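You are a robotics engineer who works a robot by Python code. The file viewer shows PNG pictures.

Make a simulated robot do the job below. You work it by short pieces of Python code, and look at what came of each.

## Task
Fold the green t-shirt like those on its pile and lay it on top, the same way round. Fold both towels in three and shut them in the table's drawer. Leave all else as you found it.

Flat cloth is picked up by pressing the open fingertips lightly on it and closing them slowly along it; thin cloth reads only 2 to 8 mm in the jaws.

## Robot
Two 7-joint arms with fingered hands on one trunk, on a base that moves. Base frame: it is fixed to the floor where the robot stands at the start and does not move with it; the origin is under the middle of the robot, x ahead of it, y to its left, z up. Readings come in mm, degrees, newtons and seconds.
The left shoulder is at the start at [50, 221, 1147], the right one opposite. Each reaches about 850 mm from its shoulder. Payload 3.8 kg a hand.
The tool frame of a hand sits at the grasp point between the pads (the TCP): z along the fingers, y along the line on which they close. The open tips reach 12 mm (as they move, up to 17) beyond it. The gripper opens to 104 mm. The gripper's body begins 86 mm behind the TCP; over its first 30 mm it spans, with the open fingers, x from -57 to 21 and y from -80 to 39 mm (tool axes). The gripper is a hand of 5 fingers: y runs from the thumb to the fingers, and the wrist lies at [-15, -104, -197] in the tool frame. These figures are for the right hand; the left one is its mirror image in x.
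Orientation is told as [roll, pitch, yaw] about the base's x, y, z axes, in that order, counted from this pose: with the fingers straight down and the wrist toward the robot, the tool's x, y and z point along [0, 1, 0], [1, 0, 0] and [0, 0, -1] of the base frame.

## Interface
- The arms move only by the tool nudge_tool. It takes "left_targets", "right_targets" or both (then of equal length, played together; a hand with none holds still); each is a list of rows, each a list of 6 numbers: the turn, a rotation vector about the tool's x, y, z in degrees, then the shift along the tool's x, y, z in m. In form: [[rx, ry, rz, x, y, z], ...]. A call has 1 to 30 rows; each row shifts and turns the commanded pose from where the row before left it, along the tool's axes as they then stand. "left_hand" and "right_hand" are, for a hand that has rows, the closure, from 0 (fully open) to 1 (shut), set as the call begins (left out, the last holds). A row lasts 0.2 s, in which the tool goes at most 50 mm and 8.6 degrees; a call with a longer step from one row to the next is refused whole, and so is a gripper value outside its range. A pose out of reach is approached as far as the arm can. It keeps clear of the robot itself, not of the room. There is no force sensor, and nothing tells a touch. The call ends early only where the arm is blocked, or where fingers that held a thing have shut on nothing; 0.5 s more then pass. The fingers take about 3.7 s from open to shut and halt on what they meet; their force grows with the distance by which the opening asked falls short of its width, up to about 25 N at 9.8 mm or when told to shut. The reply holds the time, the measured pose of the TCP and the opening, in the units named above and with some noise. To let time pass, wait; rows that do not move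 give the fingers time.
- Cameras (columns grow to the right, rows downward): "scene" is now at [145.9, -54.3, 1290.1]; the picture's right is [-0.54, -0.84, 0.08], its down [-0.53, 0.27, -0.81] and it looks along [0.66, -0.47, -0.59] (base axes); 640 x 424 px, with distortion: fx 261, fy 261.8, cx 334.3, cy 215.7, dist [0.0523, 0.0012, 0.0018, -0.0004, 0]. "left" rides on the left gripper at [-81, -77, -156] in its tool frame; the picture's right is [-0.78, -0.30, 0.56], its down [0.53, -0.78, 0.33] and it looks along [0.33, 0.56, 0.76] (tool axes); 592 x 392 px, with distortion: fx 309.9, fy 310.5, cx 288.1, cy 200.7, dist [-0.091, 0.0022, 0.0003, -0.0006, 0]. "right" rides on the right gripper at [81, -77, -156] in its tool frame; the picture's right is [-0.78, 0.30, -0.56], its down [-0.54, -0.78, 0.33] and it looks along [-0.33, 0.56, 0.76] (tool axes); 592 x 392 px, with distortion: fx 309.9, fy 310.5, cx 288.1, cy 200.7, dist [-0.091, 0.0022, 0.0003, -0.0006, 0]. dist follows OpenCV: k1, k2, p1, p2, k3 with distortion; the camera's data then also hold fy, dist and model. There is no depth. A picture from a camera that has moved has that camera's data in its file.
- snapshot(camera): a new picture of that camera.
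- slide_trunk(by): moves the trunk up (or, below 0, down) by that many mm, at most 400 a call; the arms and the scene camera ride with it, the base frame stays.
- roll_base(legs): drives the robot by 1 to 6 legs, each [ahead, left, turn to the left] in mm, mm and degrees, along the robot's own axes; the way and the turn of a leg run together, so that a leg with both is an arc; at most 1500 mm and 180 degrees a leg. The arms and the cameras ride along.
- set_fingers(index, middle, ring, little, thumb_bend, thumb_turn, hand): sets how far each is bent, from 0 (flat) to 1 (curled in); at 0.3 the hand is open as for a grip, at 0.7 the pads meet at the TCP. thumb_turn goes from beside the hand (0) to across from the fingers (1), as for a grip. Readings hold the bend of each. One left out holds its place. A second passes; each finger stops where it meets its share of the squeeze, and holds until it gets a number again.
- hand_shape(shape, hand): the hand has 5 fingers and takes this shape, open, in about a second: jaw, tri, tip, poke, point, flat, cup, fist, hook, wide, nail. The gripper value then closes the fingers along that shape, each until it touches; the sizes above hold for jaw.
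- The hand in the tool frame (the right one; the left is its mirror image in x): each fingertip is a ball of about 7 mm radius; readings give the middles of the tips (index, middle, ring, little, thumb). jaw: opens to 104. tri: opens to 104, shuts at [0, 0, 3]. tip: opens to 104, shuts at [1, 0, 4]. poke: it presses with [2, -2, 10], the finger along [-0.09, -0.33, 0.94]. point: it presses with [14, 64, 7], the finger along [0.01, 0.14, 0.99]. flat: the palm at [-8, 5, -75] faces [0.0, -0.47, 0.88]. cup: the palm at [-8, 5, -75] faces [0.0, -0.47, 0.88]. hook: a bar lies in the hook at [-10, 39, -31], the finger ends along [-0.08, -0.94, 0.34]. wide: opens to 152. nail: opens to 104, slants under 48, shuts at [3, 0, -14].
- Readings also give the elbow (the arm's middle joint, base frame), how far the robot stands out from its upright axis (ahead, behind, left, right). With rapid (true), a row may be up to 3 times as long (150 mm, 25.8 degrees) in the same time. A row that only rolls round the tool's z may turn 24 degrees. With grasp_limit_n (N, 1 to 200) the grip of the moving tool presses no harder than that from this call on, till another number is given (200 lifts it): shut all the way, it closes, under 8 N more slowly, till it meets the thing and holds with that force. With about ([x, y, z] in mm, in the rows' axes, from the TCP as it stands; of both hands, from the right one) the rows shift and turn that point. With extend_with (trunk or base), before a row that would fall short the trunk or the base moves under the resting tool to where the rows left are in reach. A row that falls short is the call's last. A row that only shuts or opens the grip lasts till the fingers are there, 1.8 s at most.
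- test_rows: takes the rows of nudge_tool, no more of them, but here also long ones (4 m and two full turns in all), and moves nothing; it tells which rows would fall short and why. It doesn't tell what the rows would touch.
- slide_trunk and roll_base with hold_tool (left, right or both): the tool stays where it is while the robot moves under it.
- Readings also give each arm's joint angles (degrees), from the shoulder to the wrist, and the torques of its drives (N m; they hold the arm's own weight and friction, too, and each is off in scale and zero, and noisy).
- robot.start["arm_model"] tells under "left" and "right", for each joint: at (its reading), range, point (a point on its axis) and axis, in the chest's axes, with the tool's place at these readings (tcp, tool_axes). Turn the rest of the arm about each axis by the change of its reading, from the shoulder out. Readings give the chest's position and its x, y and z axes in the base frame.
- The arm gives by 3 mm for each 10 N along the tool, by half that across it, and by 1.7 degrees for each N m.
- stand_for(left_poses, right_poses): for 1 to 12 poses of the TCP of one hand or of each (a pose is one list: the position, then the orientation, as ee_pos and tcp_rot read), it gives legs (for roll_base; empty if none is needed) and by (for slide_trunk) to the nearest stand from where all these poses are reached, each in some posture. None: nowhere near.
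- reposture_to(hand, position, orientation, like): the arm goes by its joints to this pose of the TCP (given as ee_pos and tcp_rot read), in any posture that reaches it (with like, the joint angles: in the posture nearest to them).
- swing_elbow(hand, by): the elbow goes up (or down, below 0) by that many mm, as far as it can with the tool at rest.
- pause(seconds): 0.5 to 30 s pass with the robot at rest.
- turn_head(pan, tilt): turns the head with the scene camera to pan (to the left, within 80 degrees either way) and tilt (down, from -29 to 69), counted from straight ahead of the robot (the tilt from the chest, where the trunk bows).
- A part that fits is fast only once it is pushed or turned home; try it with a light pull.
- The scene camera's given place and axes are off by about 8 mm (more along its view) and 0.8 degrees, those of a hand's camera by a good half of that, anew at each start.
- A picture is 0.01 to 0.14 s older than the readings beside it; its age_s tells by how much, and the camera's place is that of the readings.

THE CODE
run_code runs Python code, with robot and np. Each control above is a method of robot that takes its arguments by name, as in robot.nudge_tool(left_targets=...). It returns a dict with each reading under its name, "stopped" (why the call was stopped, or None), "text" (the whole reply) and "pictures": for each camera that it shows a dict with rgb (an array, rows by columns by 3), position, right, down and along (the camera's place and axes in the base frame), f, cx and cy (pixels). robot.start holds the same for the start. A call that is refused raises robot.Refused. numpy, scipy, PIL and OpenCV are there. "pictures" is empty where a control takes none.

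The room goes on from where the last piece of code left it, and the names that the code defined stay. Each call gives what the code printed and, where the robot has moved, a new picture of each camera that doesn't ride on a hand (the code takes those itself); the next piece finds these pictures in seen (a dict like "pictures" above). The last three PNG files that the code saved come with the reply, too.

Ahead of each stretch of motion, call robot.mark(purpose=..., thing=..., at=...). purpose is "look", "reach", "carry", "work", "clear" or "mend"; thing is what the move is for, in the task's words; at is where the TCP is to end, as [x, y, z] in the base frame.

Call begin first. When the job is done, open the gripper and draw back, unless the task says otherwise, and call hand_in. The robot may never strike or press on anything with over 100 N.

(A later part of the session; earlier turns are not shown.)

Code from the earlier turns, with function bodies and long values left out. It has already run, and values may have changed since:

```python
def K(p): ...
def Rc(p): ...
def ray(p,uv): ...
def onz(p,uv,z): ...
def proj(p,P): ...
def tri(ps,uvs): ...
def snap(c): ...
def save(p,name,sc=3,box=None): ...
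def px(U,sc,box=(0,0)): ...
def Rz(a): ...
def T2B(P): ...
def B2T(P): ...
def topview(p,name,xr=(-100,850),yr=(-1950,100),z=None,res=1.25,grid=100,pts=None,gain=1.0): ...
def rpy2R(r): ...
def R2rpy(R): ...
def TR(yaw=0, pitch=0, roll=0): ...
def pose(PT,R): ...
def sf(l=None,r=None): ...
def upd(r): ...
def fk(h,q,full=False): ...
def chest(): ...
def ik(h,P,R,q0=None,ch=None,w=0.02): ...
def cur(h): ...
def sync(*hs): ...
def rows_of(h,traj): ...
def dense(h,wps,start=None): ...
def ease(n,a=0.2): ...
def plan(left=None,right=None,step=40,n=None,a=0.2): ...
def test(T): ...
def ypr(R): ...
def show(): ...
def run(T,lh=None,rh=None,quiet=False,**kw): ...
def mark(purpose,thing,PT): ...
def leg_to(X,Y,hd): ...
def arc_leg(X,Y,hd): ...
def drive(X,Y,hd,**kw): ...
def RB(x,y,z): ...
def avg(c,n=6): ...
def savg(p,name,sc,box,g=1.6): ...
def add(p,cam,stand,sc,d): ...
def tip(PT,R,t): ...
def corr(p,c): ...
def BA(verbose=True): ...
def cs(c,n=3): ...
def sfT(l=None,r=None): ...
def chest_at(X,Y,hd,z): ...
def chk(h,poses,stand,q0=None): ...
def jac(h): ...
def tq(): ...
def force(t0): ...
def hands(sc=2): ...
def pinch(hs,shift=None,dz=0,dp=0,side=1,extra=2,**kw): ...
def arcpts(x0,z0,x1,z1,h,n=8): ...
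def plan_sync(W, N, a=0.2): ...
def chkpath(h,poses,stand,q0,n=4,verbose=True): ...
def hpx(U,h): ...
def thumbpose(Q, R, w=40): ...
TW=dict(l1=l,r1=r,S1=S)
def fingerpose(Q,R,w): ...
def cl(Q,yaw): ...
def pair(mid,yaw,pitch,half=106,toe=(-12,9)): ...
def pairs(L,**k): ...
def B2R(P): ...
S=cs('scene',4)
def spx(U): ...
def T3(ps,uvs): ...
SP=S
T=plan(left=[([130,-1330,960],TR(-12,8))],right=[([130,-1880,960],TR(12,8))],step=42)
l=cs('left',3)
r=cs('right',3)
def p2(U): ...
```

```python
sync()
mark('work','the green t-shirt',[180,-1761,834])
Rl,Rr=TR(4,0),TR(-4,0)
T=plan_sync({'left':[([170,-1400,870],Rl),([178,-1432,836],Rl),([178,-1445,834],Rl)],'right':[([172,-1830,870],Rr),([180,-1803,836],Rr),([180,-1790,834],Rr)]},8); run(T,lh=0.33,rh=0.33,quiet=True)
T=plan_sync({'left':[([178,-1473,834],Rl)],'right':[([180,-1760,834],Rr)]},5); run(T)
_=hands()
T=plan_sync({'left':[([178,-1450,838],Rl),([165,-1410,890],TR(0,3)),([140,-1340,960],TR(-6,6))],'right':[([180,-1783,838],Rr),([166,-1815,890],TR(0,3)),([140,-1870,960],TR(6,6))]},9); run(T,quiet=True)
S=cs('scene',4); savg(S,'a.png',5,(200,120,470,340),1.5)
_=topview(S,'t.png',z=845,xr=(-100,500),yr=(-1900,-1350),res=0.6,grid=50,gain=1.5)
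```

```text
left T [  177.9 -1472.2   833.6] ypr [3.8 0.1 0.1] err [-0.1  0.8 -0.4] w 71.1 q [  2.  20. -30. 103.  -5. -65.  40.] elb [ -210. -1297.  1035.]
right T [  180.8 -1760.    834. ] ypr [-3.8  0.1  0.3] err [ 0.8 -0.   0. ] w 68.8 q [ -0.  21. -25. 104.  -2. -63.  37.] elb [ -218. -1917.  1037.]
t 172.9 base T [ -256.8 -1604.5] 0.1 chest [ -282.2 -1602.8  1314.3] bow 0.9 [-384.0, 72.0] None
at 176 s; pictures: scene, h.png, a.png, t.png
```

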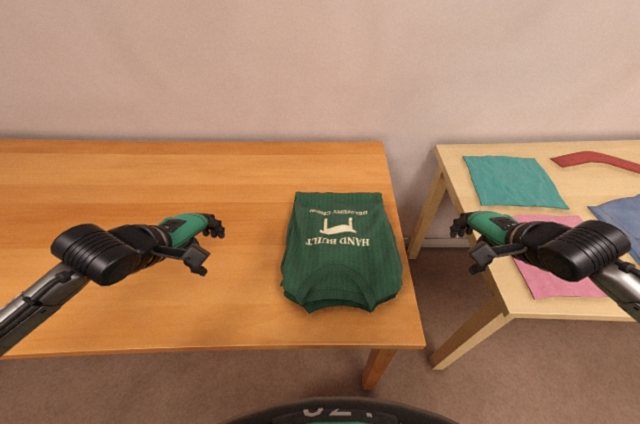

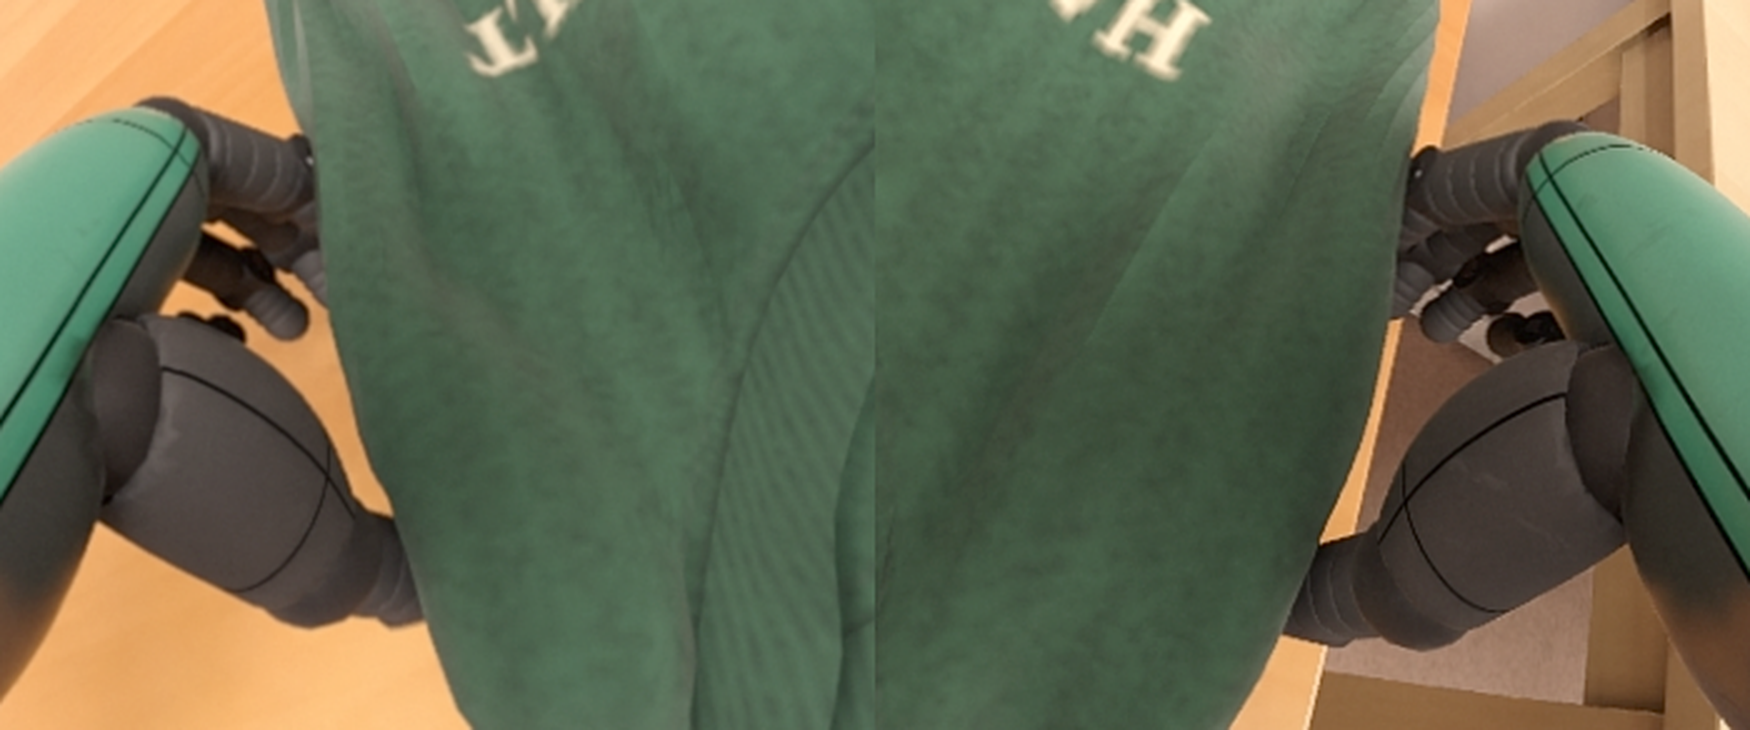

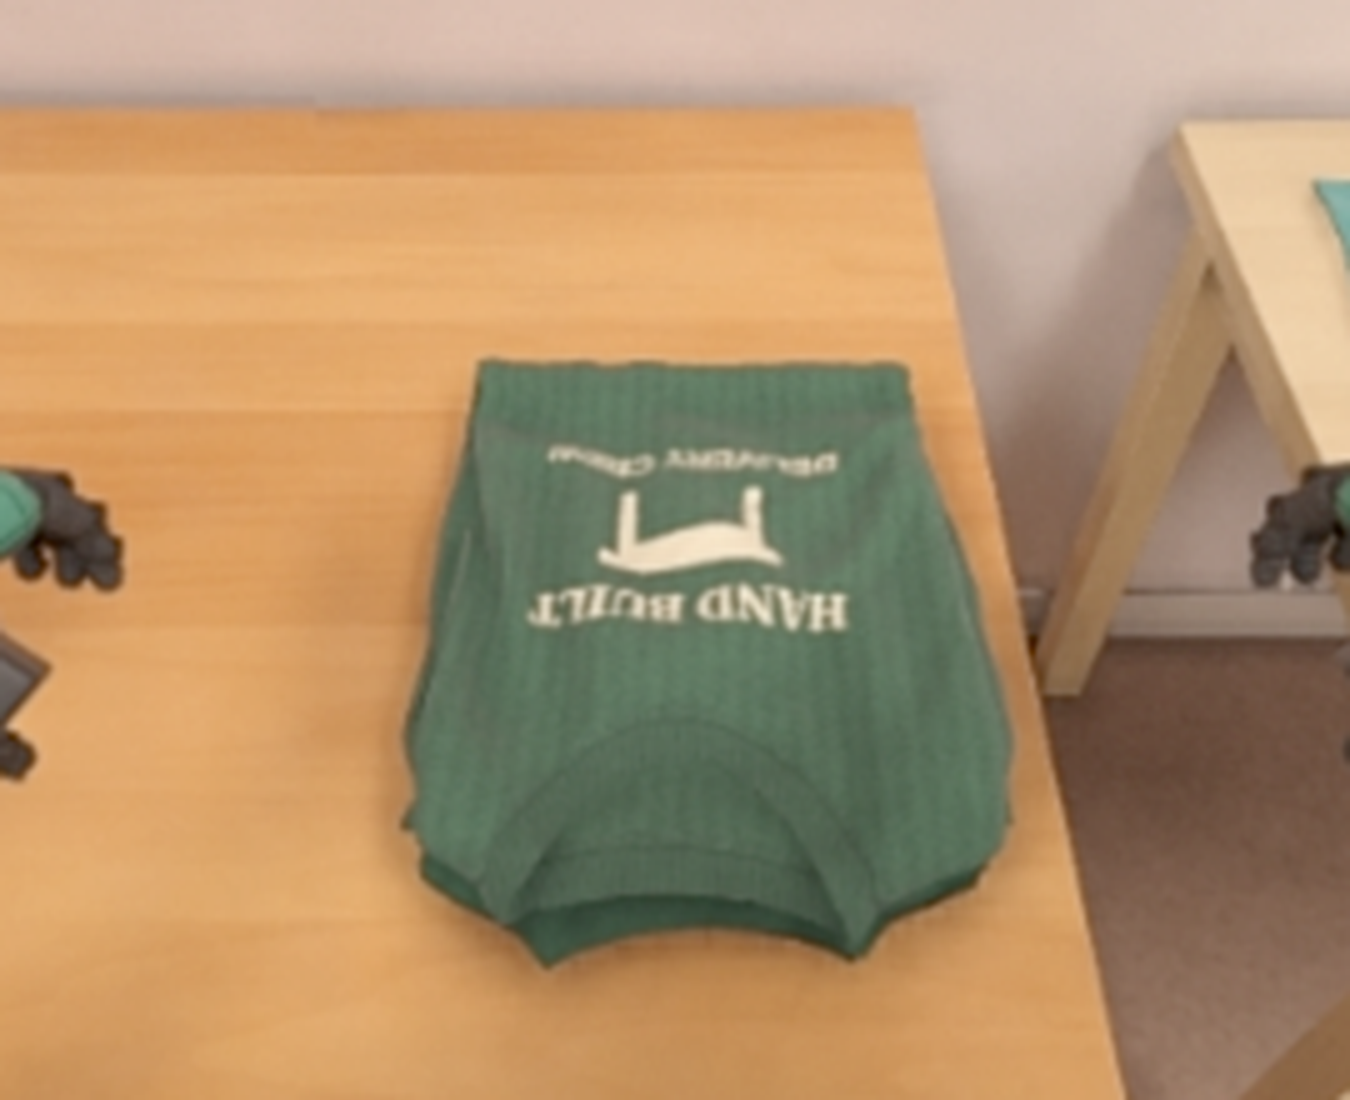

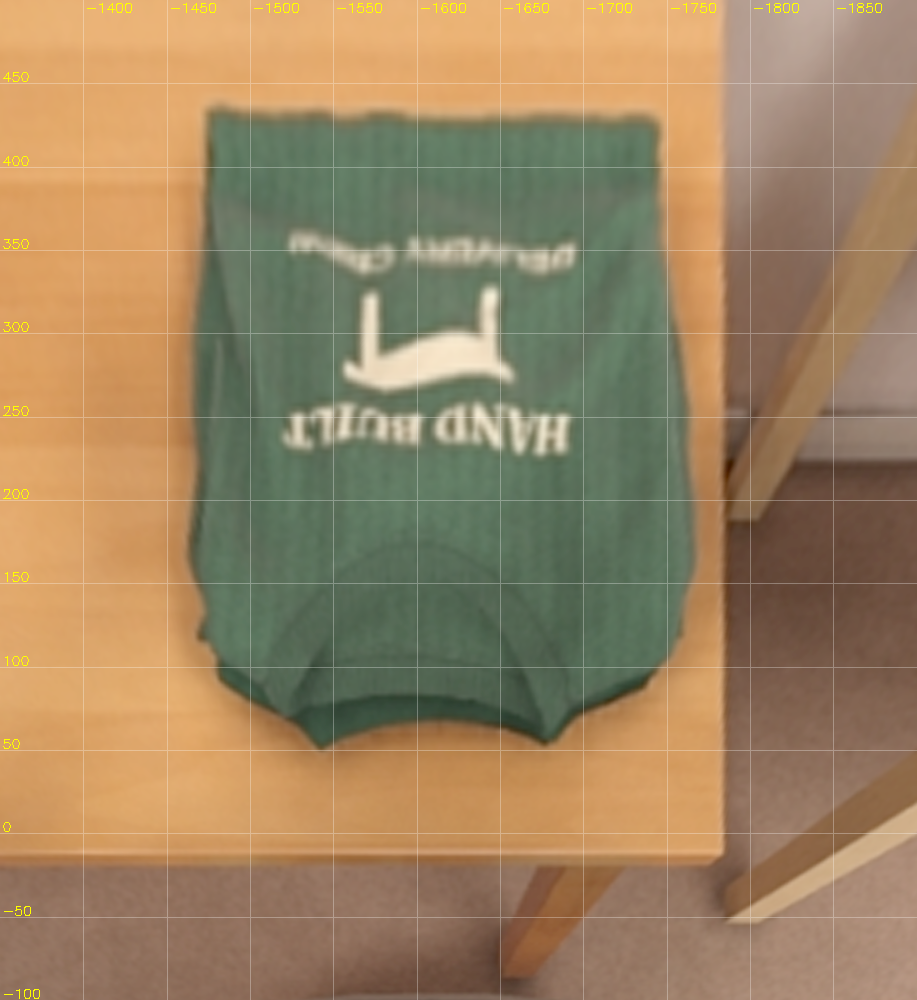

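```python
sync()
mark('reach','the blue towel',[150,-300,960])
drive(-330,-430,0)
S=cs('scene',8); savg(S,'a.png',7,(130,120,370,310),1.2)
_=topview(S,'t.png',z=815,xr=(50,780),yr=(-500,0),res=0.55,grid=50,gain=1.2)
l=cs('left',4); savg(l,'l.png',2,None,1.1)
TW['S2']=S;TW['l2']=l
```

```text
left T [  54.6 -162.7  959.9] ypr [-5.3  6.1 -0.1] err [0. 0. 0.] w 67.3 q [-17.  50.  -3. 130.  26. -59.  30.] elb [-362.   14. 1124.]
right T [  60.5 -693.3  959.6] ypr [6.8 5.8 0.1] err [0. 0. 0.] w 68.8 q [-18.  48.  -0. 130.  27. -59.  27.] elb [-357. -866. 1118.]
t 183.4 base T [-339.2 -430.1] 0.7 chest [-364.9 -430.2 1313.9] bow 0.9 [-384.0, 73.0] None
at 183 s; pictures: scene, a.png, t.png, l.png
```

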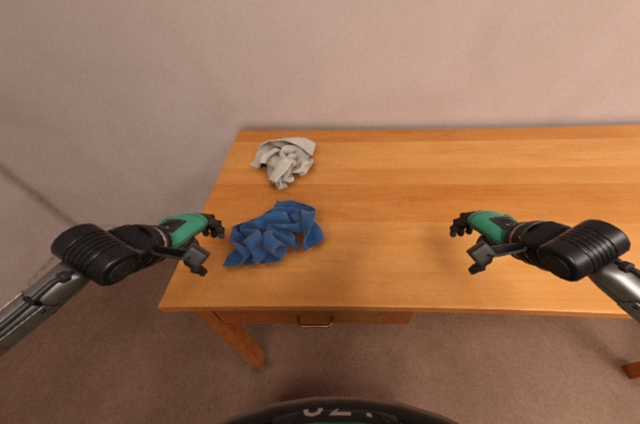

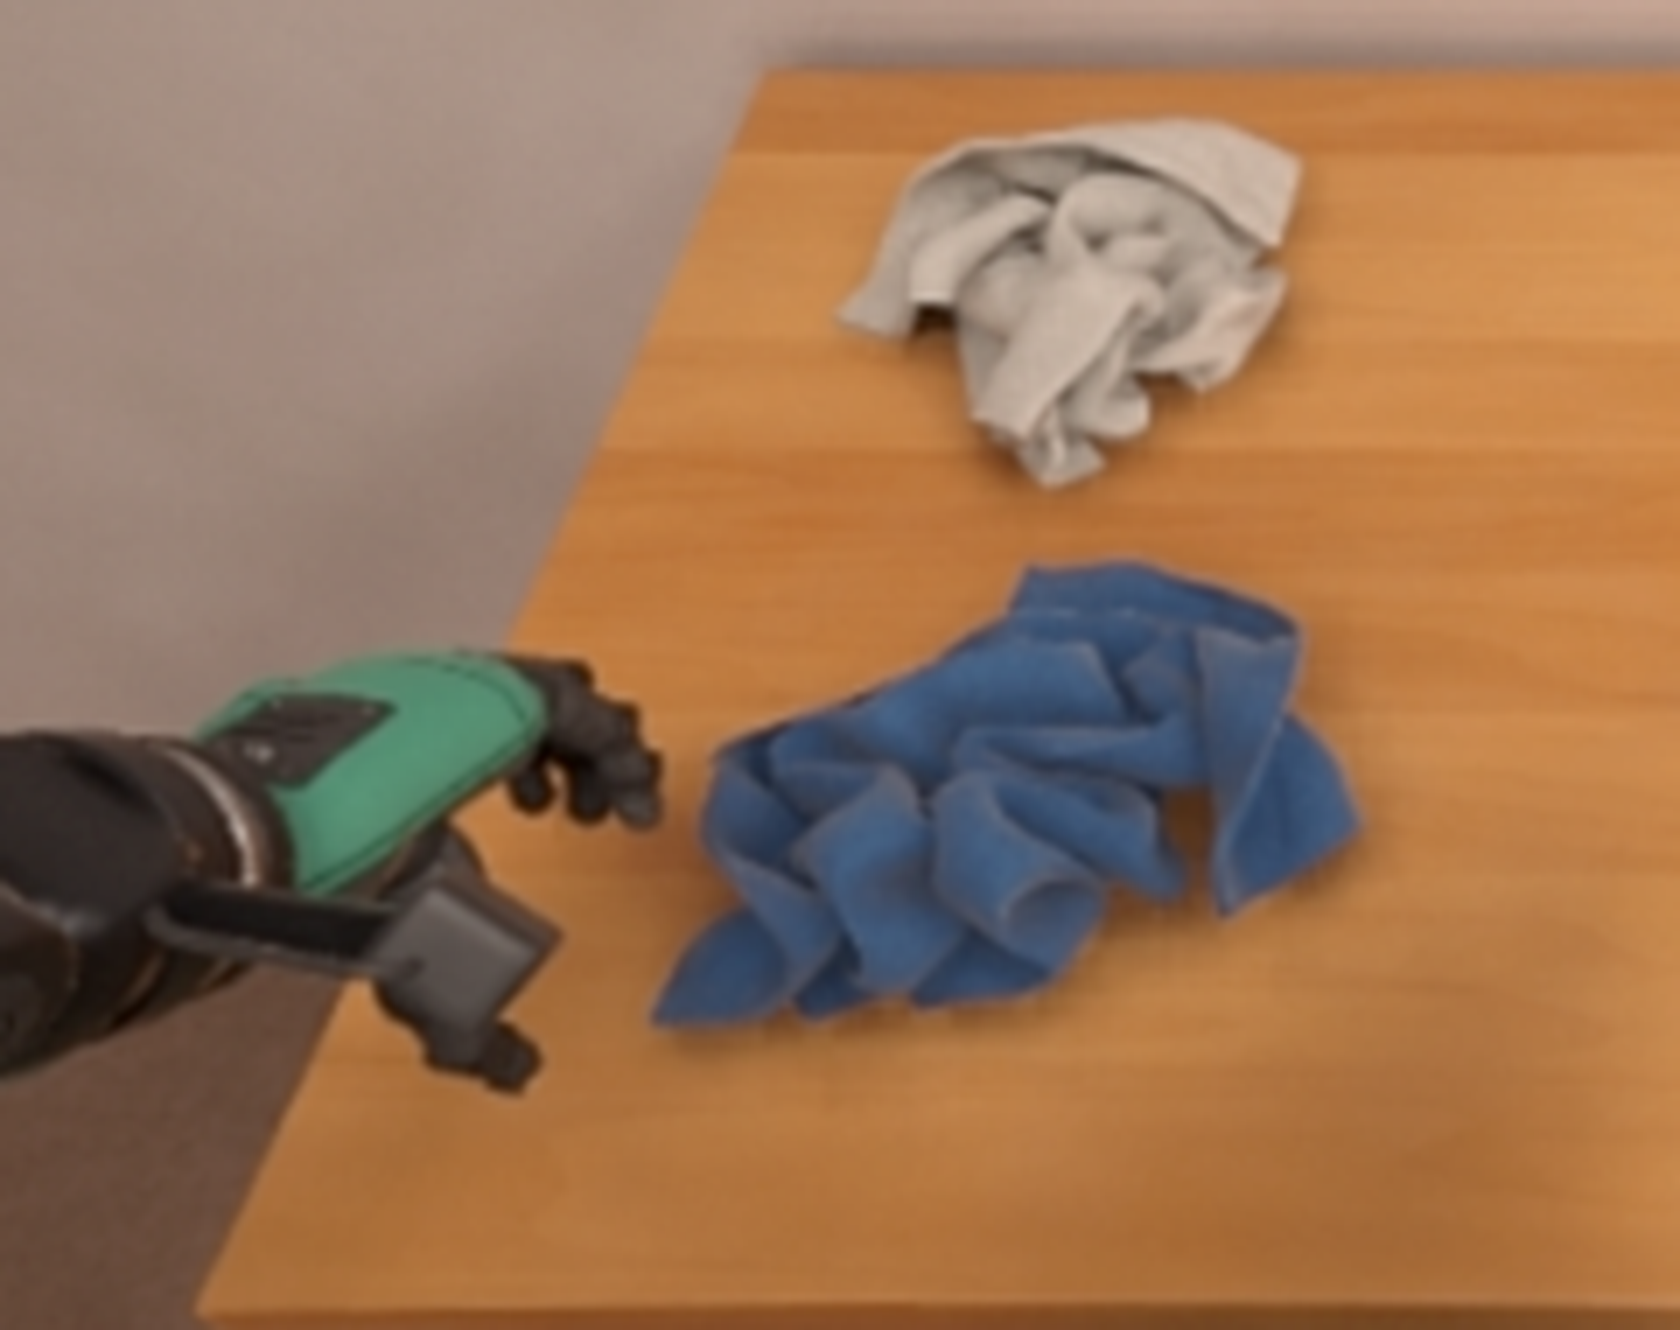

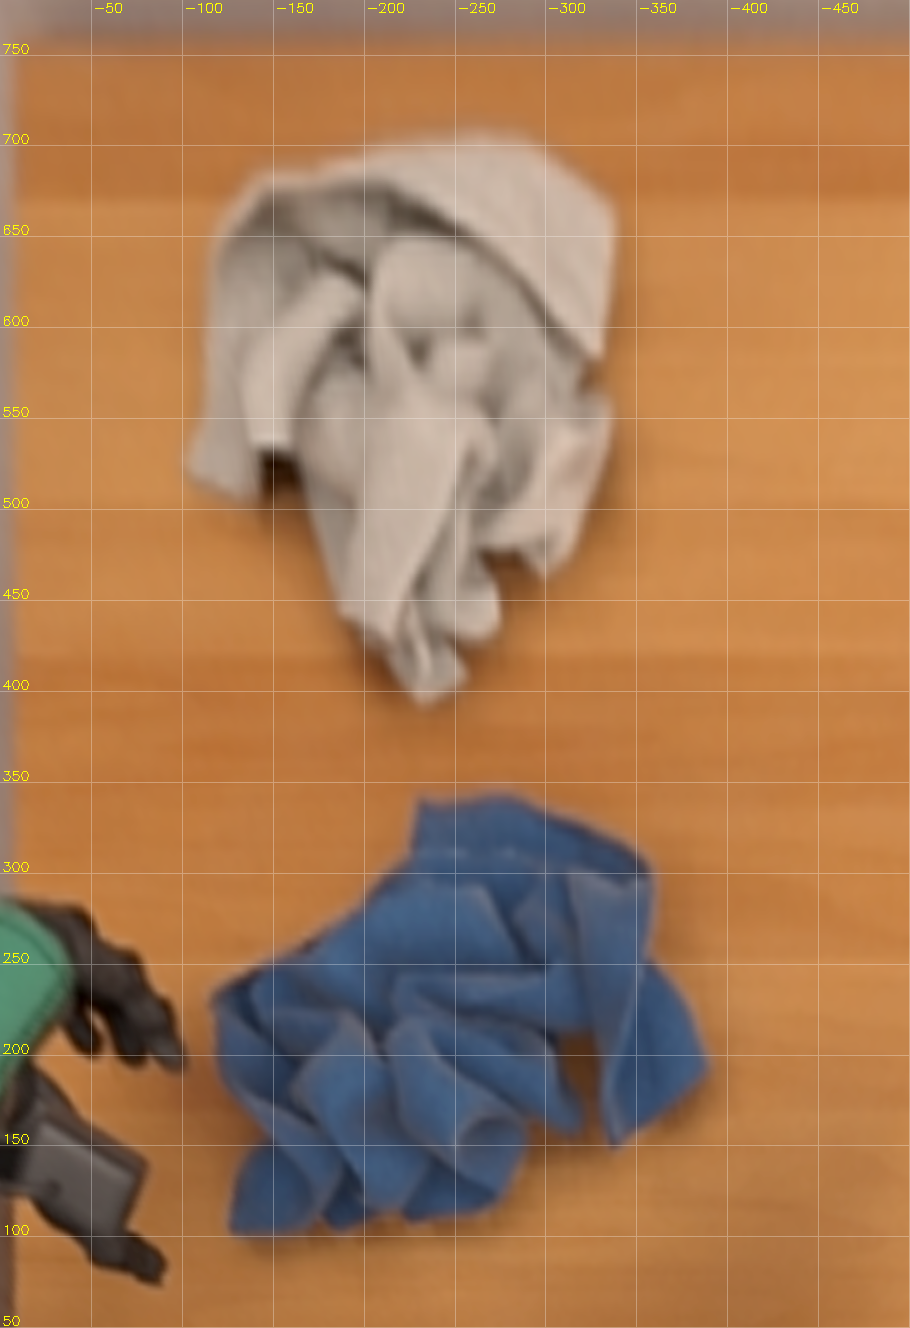

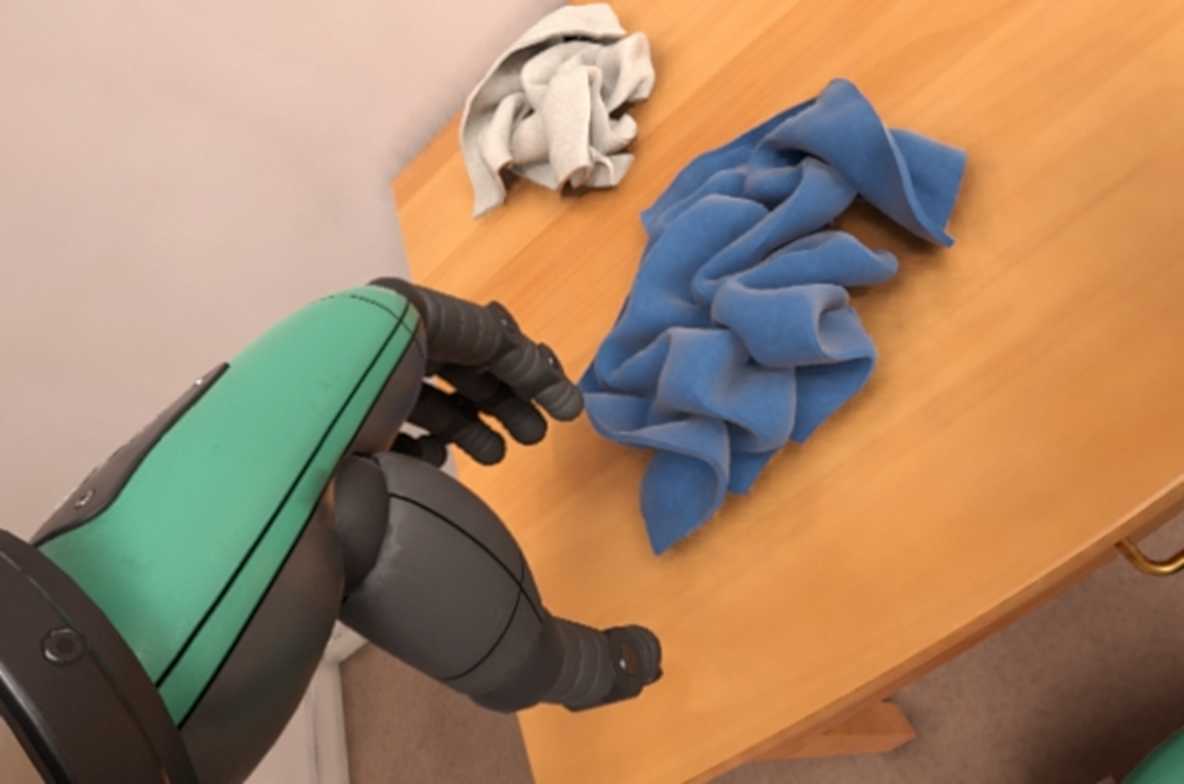

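```python
l=cs('left',10); TW['l2']=l
savg(l,'l.png',6,(275,25,500,290),1.2)
savg(TW['l1'],'a.png',8,(235,15,415,160),1.3)
savg(TW['r1'],'r.png',8,(130,55,290,215),1.3)
```

```text
at 183 s; pictures: l.png, a.png, r.png
```

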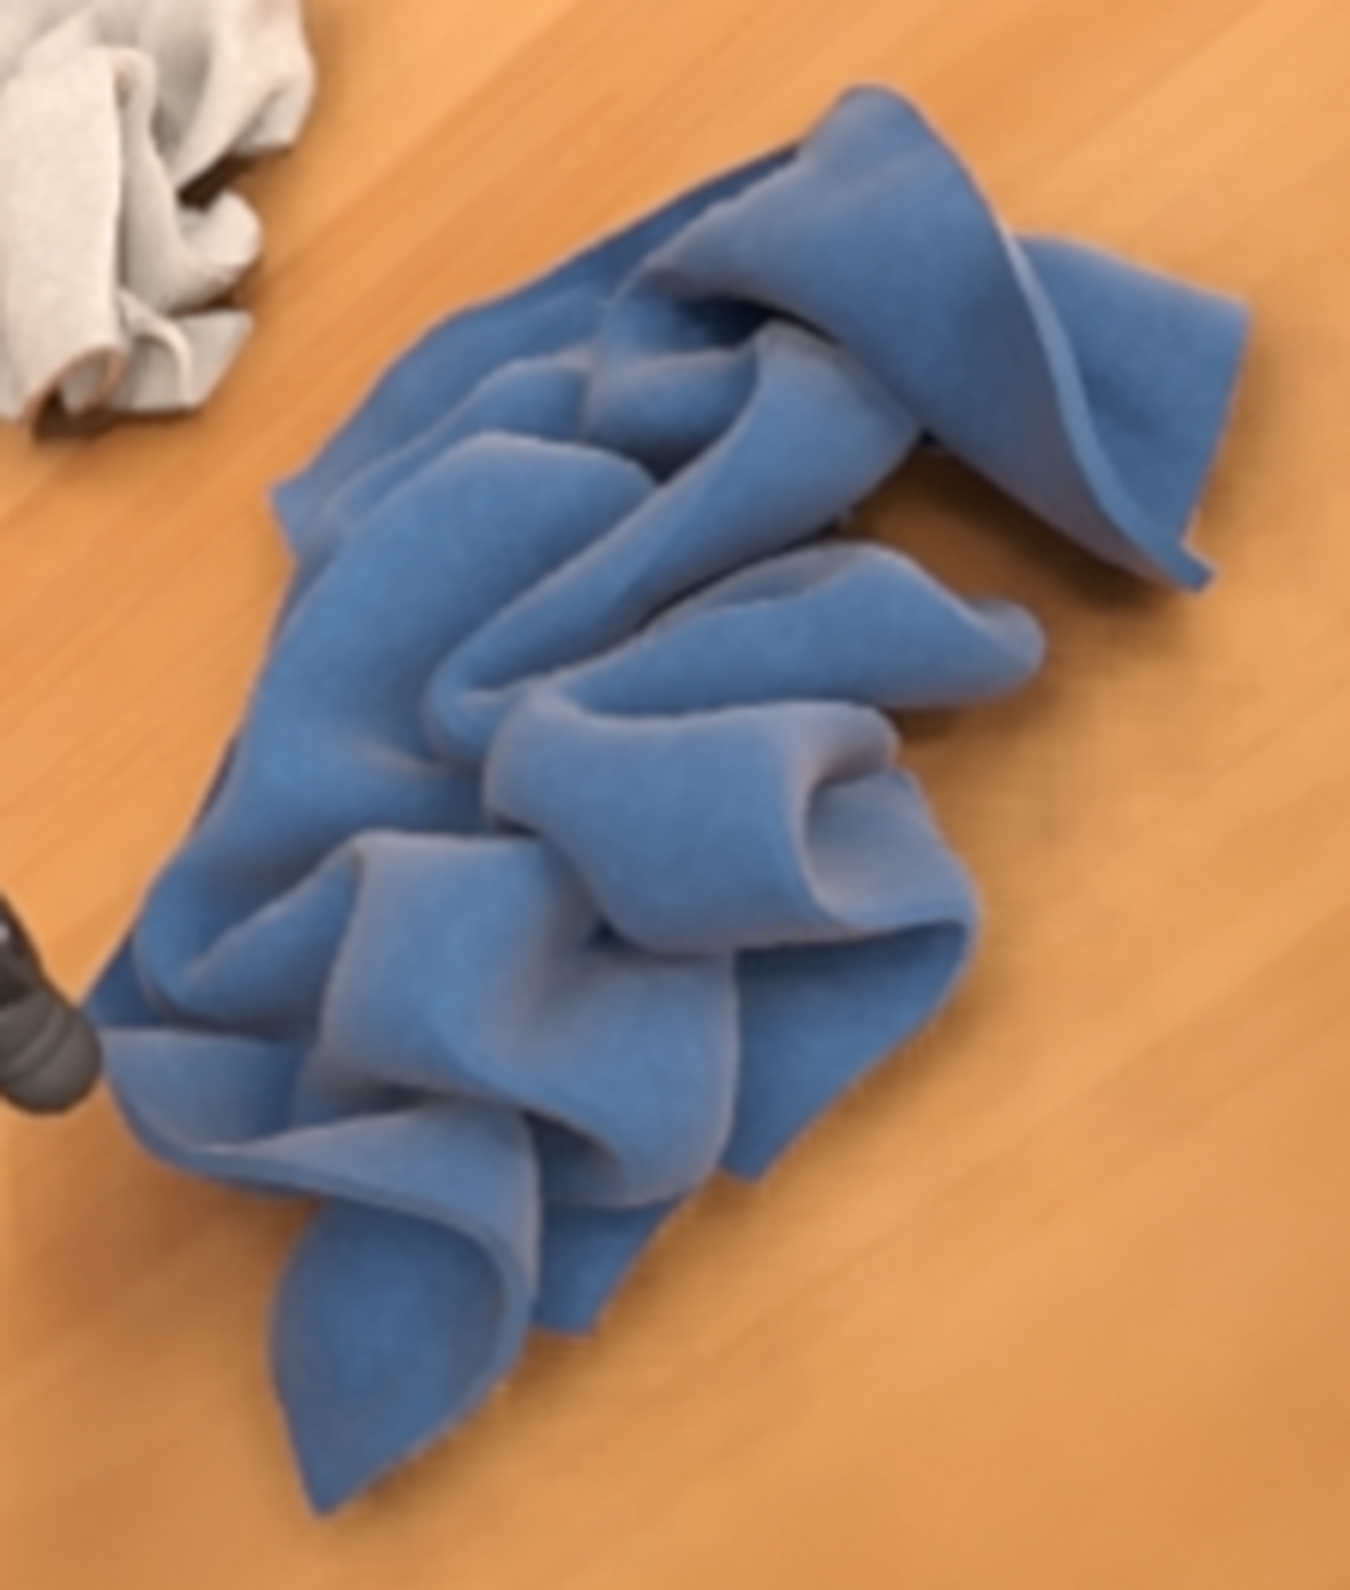

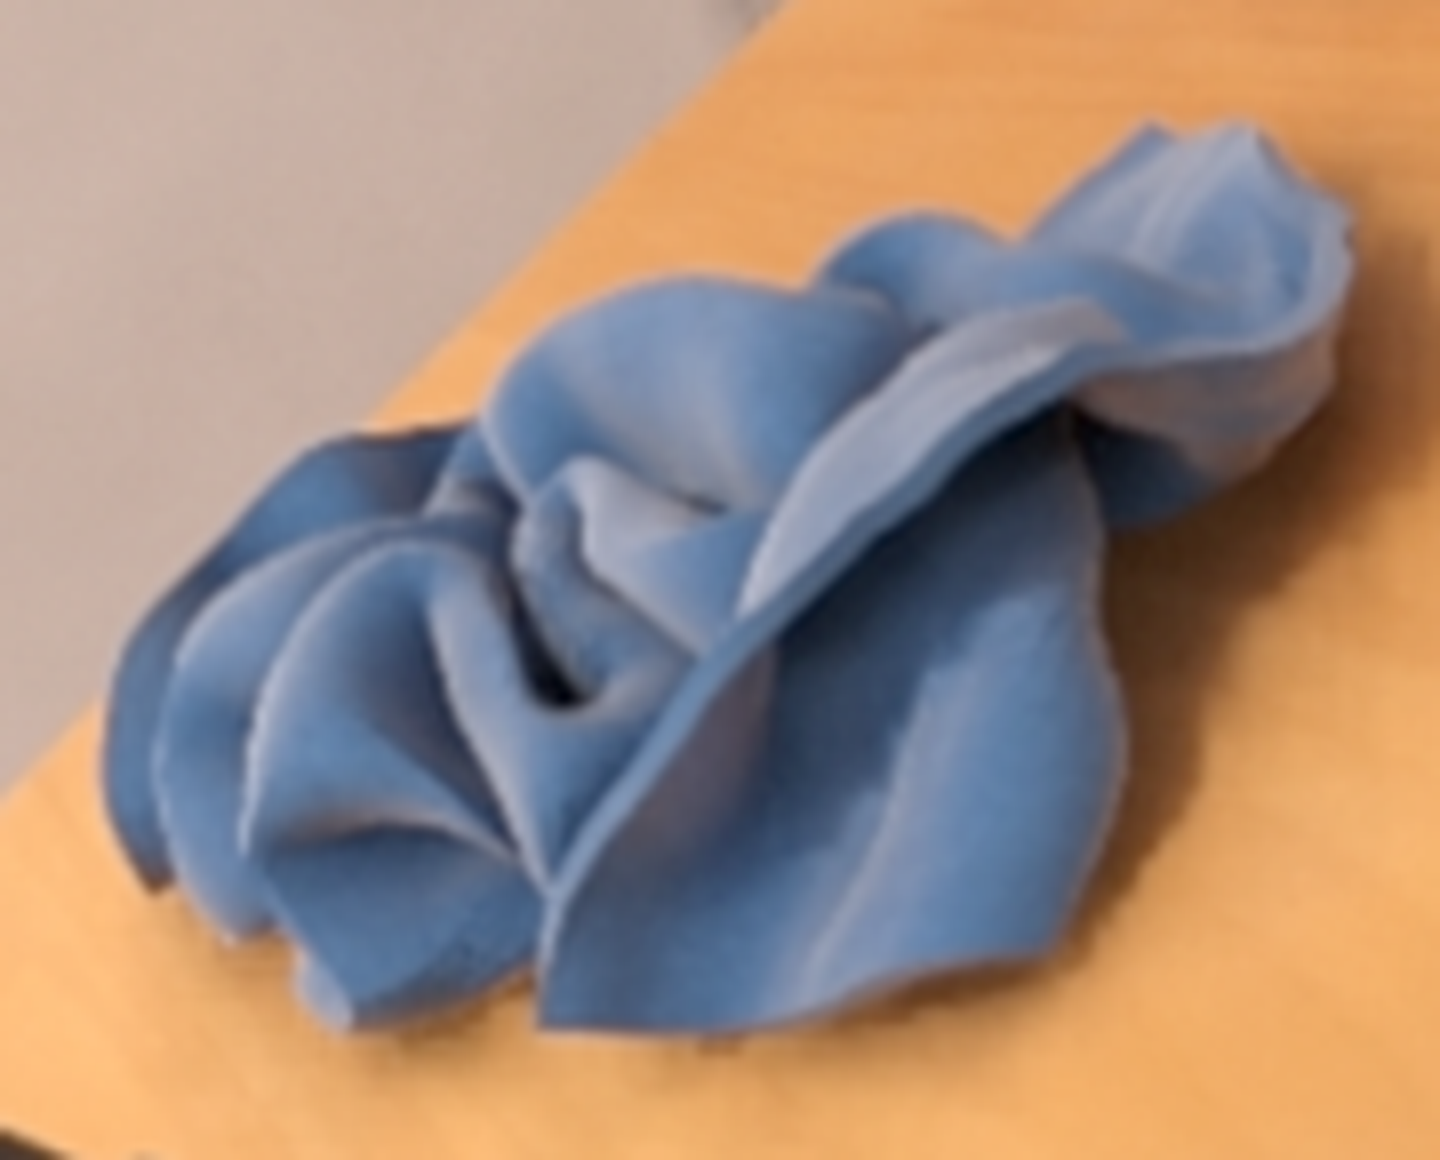

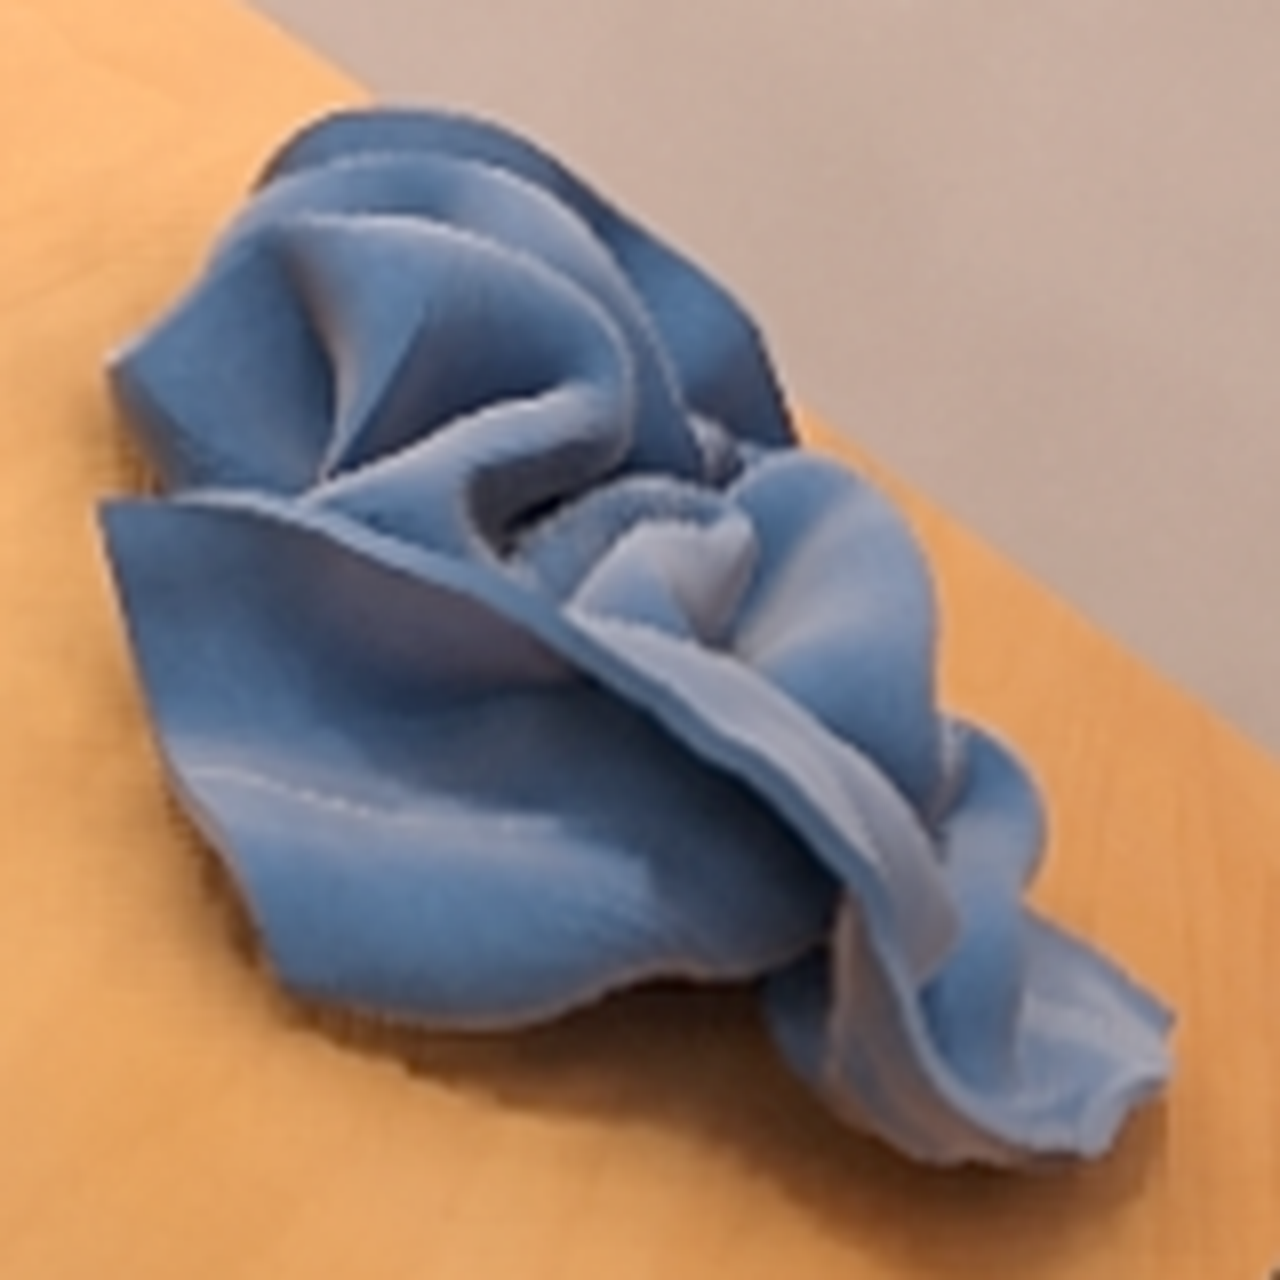

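```python
def vS(U): return px(U,7,(130,120))
def vl2(U): return px(U,6,(275,25))
def vl1(U): return px(U,8,(235,15))
def vr1(U): return px(U,8,(130,55))
V=[TW['S2'],TW['l2'],TW['l1'],TW['r1']]
for n,u in dict(C=[(1030,568),(272,487),(1150,125),(1172,1020)],Bp=[(1225,915),(1210,580),(540,1030),(100,503)],B=[(1362,825),(1250,305),(1050,950),(275,985)],top=[(1295,640),(870,90),(1100,350),(900,950)],back=[(1135,562),(440,325),(1345,220),(1095,1155)]).items():
    print(n,T3(V,[vS(u[0]),vl2(u[1]),vl1(u[2]),vr1(u[3])]))
print('A',T3(V[:2]+[V[2]],[vS((652,1024)),vl2((320,1515)),vl1((155,892))]))
r=cs('right',4); savg(r,'r.png',2,None,1.1)
```

```text
C (array([ 347.1, -229.5,  808.3]), [1.4, 0.6, 1.1, 1.9])
Bp (array([ 143. , -339.8,  825.1]), [0.3, 1.2, 1.1, 2.2])
B (array([ 200.6, -391.5,  805.8]), [1.7, 3.2, 0.6, 2.7])
top (array([ 264.6, -364.4,  851.3]), [3.8, 4.6, 4.2, 6.7])
back (array([ 344.1, -284.1,  804.7]), [8.5, 8.3, 8.1, 7.1])
A (array([ 107.3, -121.4,  800. ]), [2.6, 3.0, 5.5])
at 183 s; pictures: r.png
```

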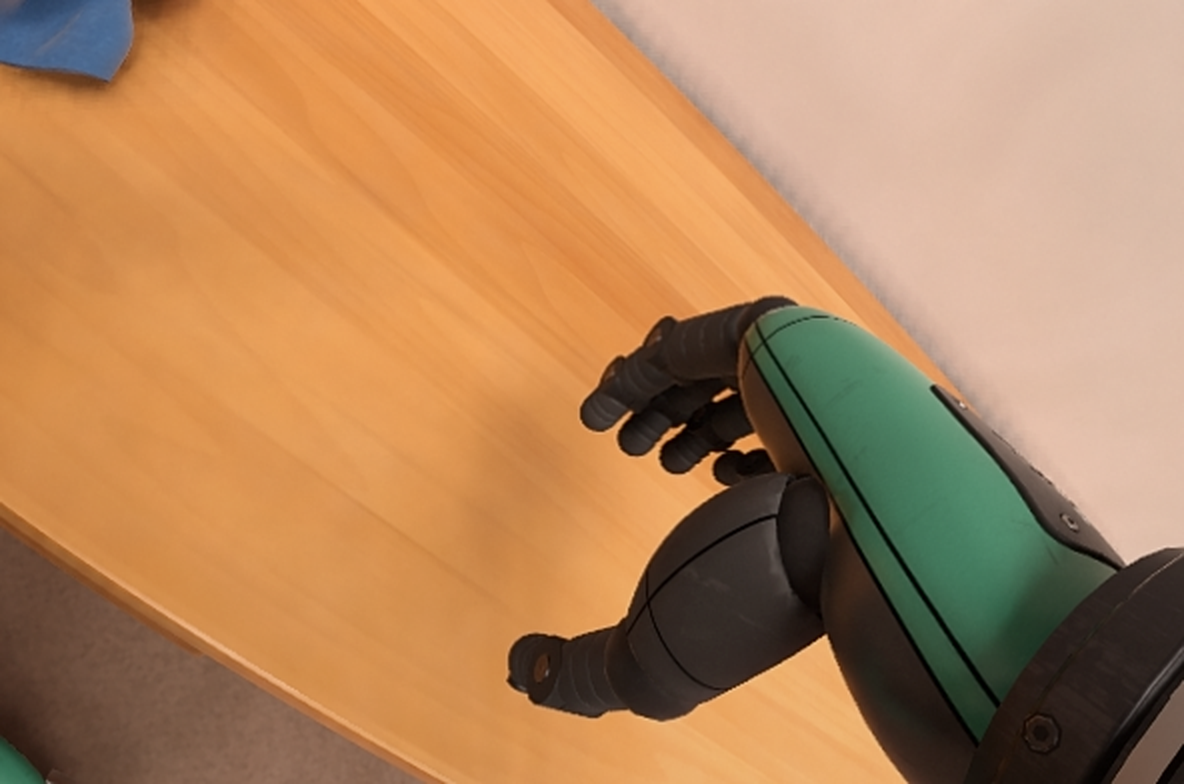

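```python
sync()
mark('reach','the blue towel',[155,-345,830])
drive(-270,-350,0)
T=plan(left=[([310,-205,1010],TR(-15,8))],right=[([140,-400,1010],TR(50,8))],step=40); r=test(T); run(T,lh=0.58,rh=0.58,quiet=True)
upd(robot.slide_trunk(by=-85)); sync(); show()
l=cs('left',6); r=cs('right',6); savg(l,'l.png',3,(130,30,592,392),1.2); savg(r,'r.png',3,(0,30,462,392),1.2)
TW['l3']=l;TW['r3']=r
```

```text
left T [125.4 -86.4 960. ] ypr [-5.9  6.2 -0.1] err [0. 0. 0.] w 67.3 q [-17.  50.  -3. 130.  26. -59.  30.] elb [-288.   94. 1124.]
right T [ 125.1 -617.   960.2] ypr [ 6.1  5.8 -0. ] err [0. 0. 0.] w 68.8 q [-18.  48.  -0. 130.  27. -59.  27.] elb [-293. -785. 1118.]
t 185.2 base T [-270.1 -348. ] 0.1 chest [-297.2 -349.3 1313.7] bow 0.8 [-384.0, 73.0] None
every row is in reach
left fingertips at the last pose, as now bent (base frame): [[1021.0, -313.0, 1011.0], [1031.0, -299.0, 1012.0], [1040.0, -286.0, 1015.0], [1049.0, -272.0, 1029.0], [955.0, -261.0, 1001.0]]
right fingertips at the last pose, as now bent (base frame): [[799.0, -387.0, 1012.0], [807.0, -401.0, 1012.0], [816.0, -416.0, 1016.0], [822.0, -429.0, 1028.0], [730.0, -435.0, 1001.0]]
left T [ 310.6 -204.6  925.7] ypr [-15.    8.   -0.2] err [0. 0. 0.] w 44.1 q [ 32.  24. -25.  99.  24. -70.  14.] elb [-91. -20. 997.]
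right T [ 140.5 -399.7  926.3] ypr [50.1  8.1 -0.1] err [0. 0. 0.] w 42.9 q [ 23.  41. -36. 126.  46. -65.   3.] elb [-141. -746. 1014.]
t 188.8 base T [-270.1 -348.2] 0.1 chest [-281.9 -348.5 1227.5] bow 3.8 [-299.0, 158.0] None
at 189 s; pictures: scene, l.png, r.png
```

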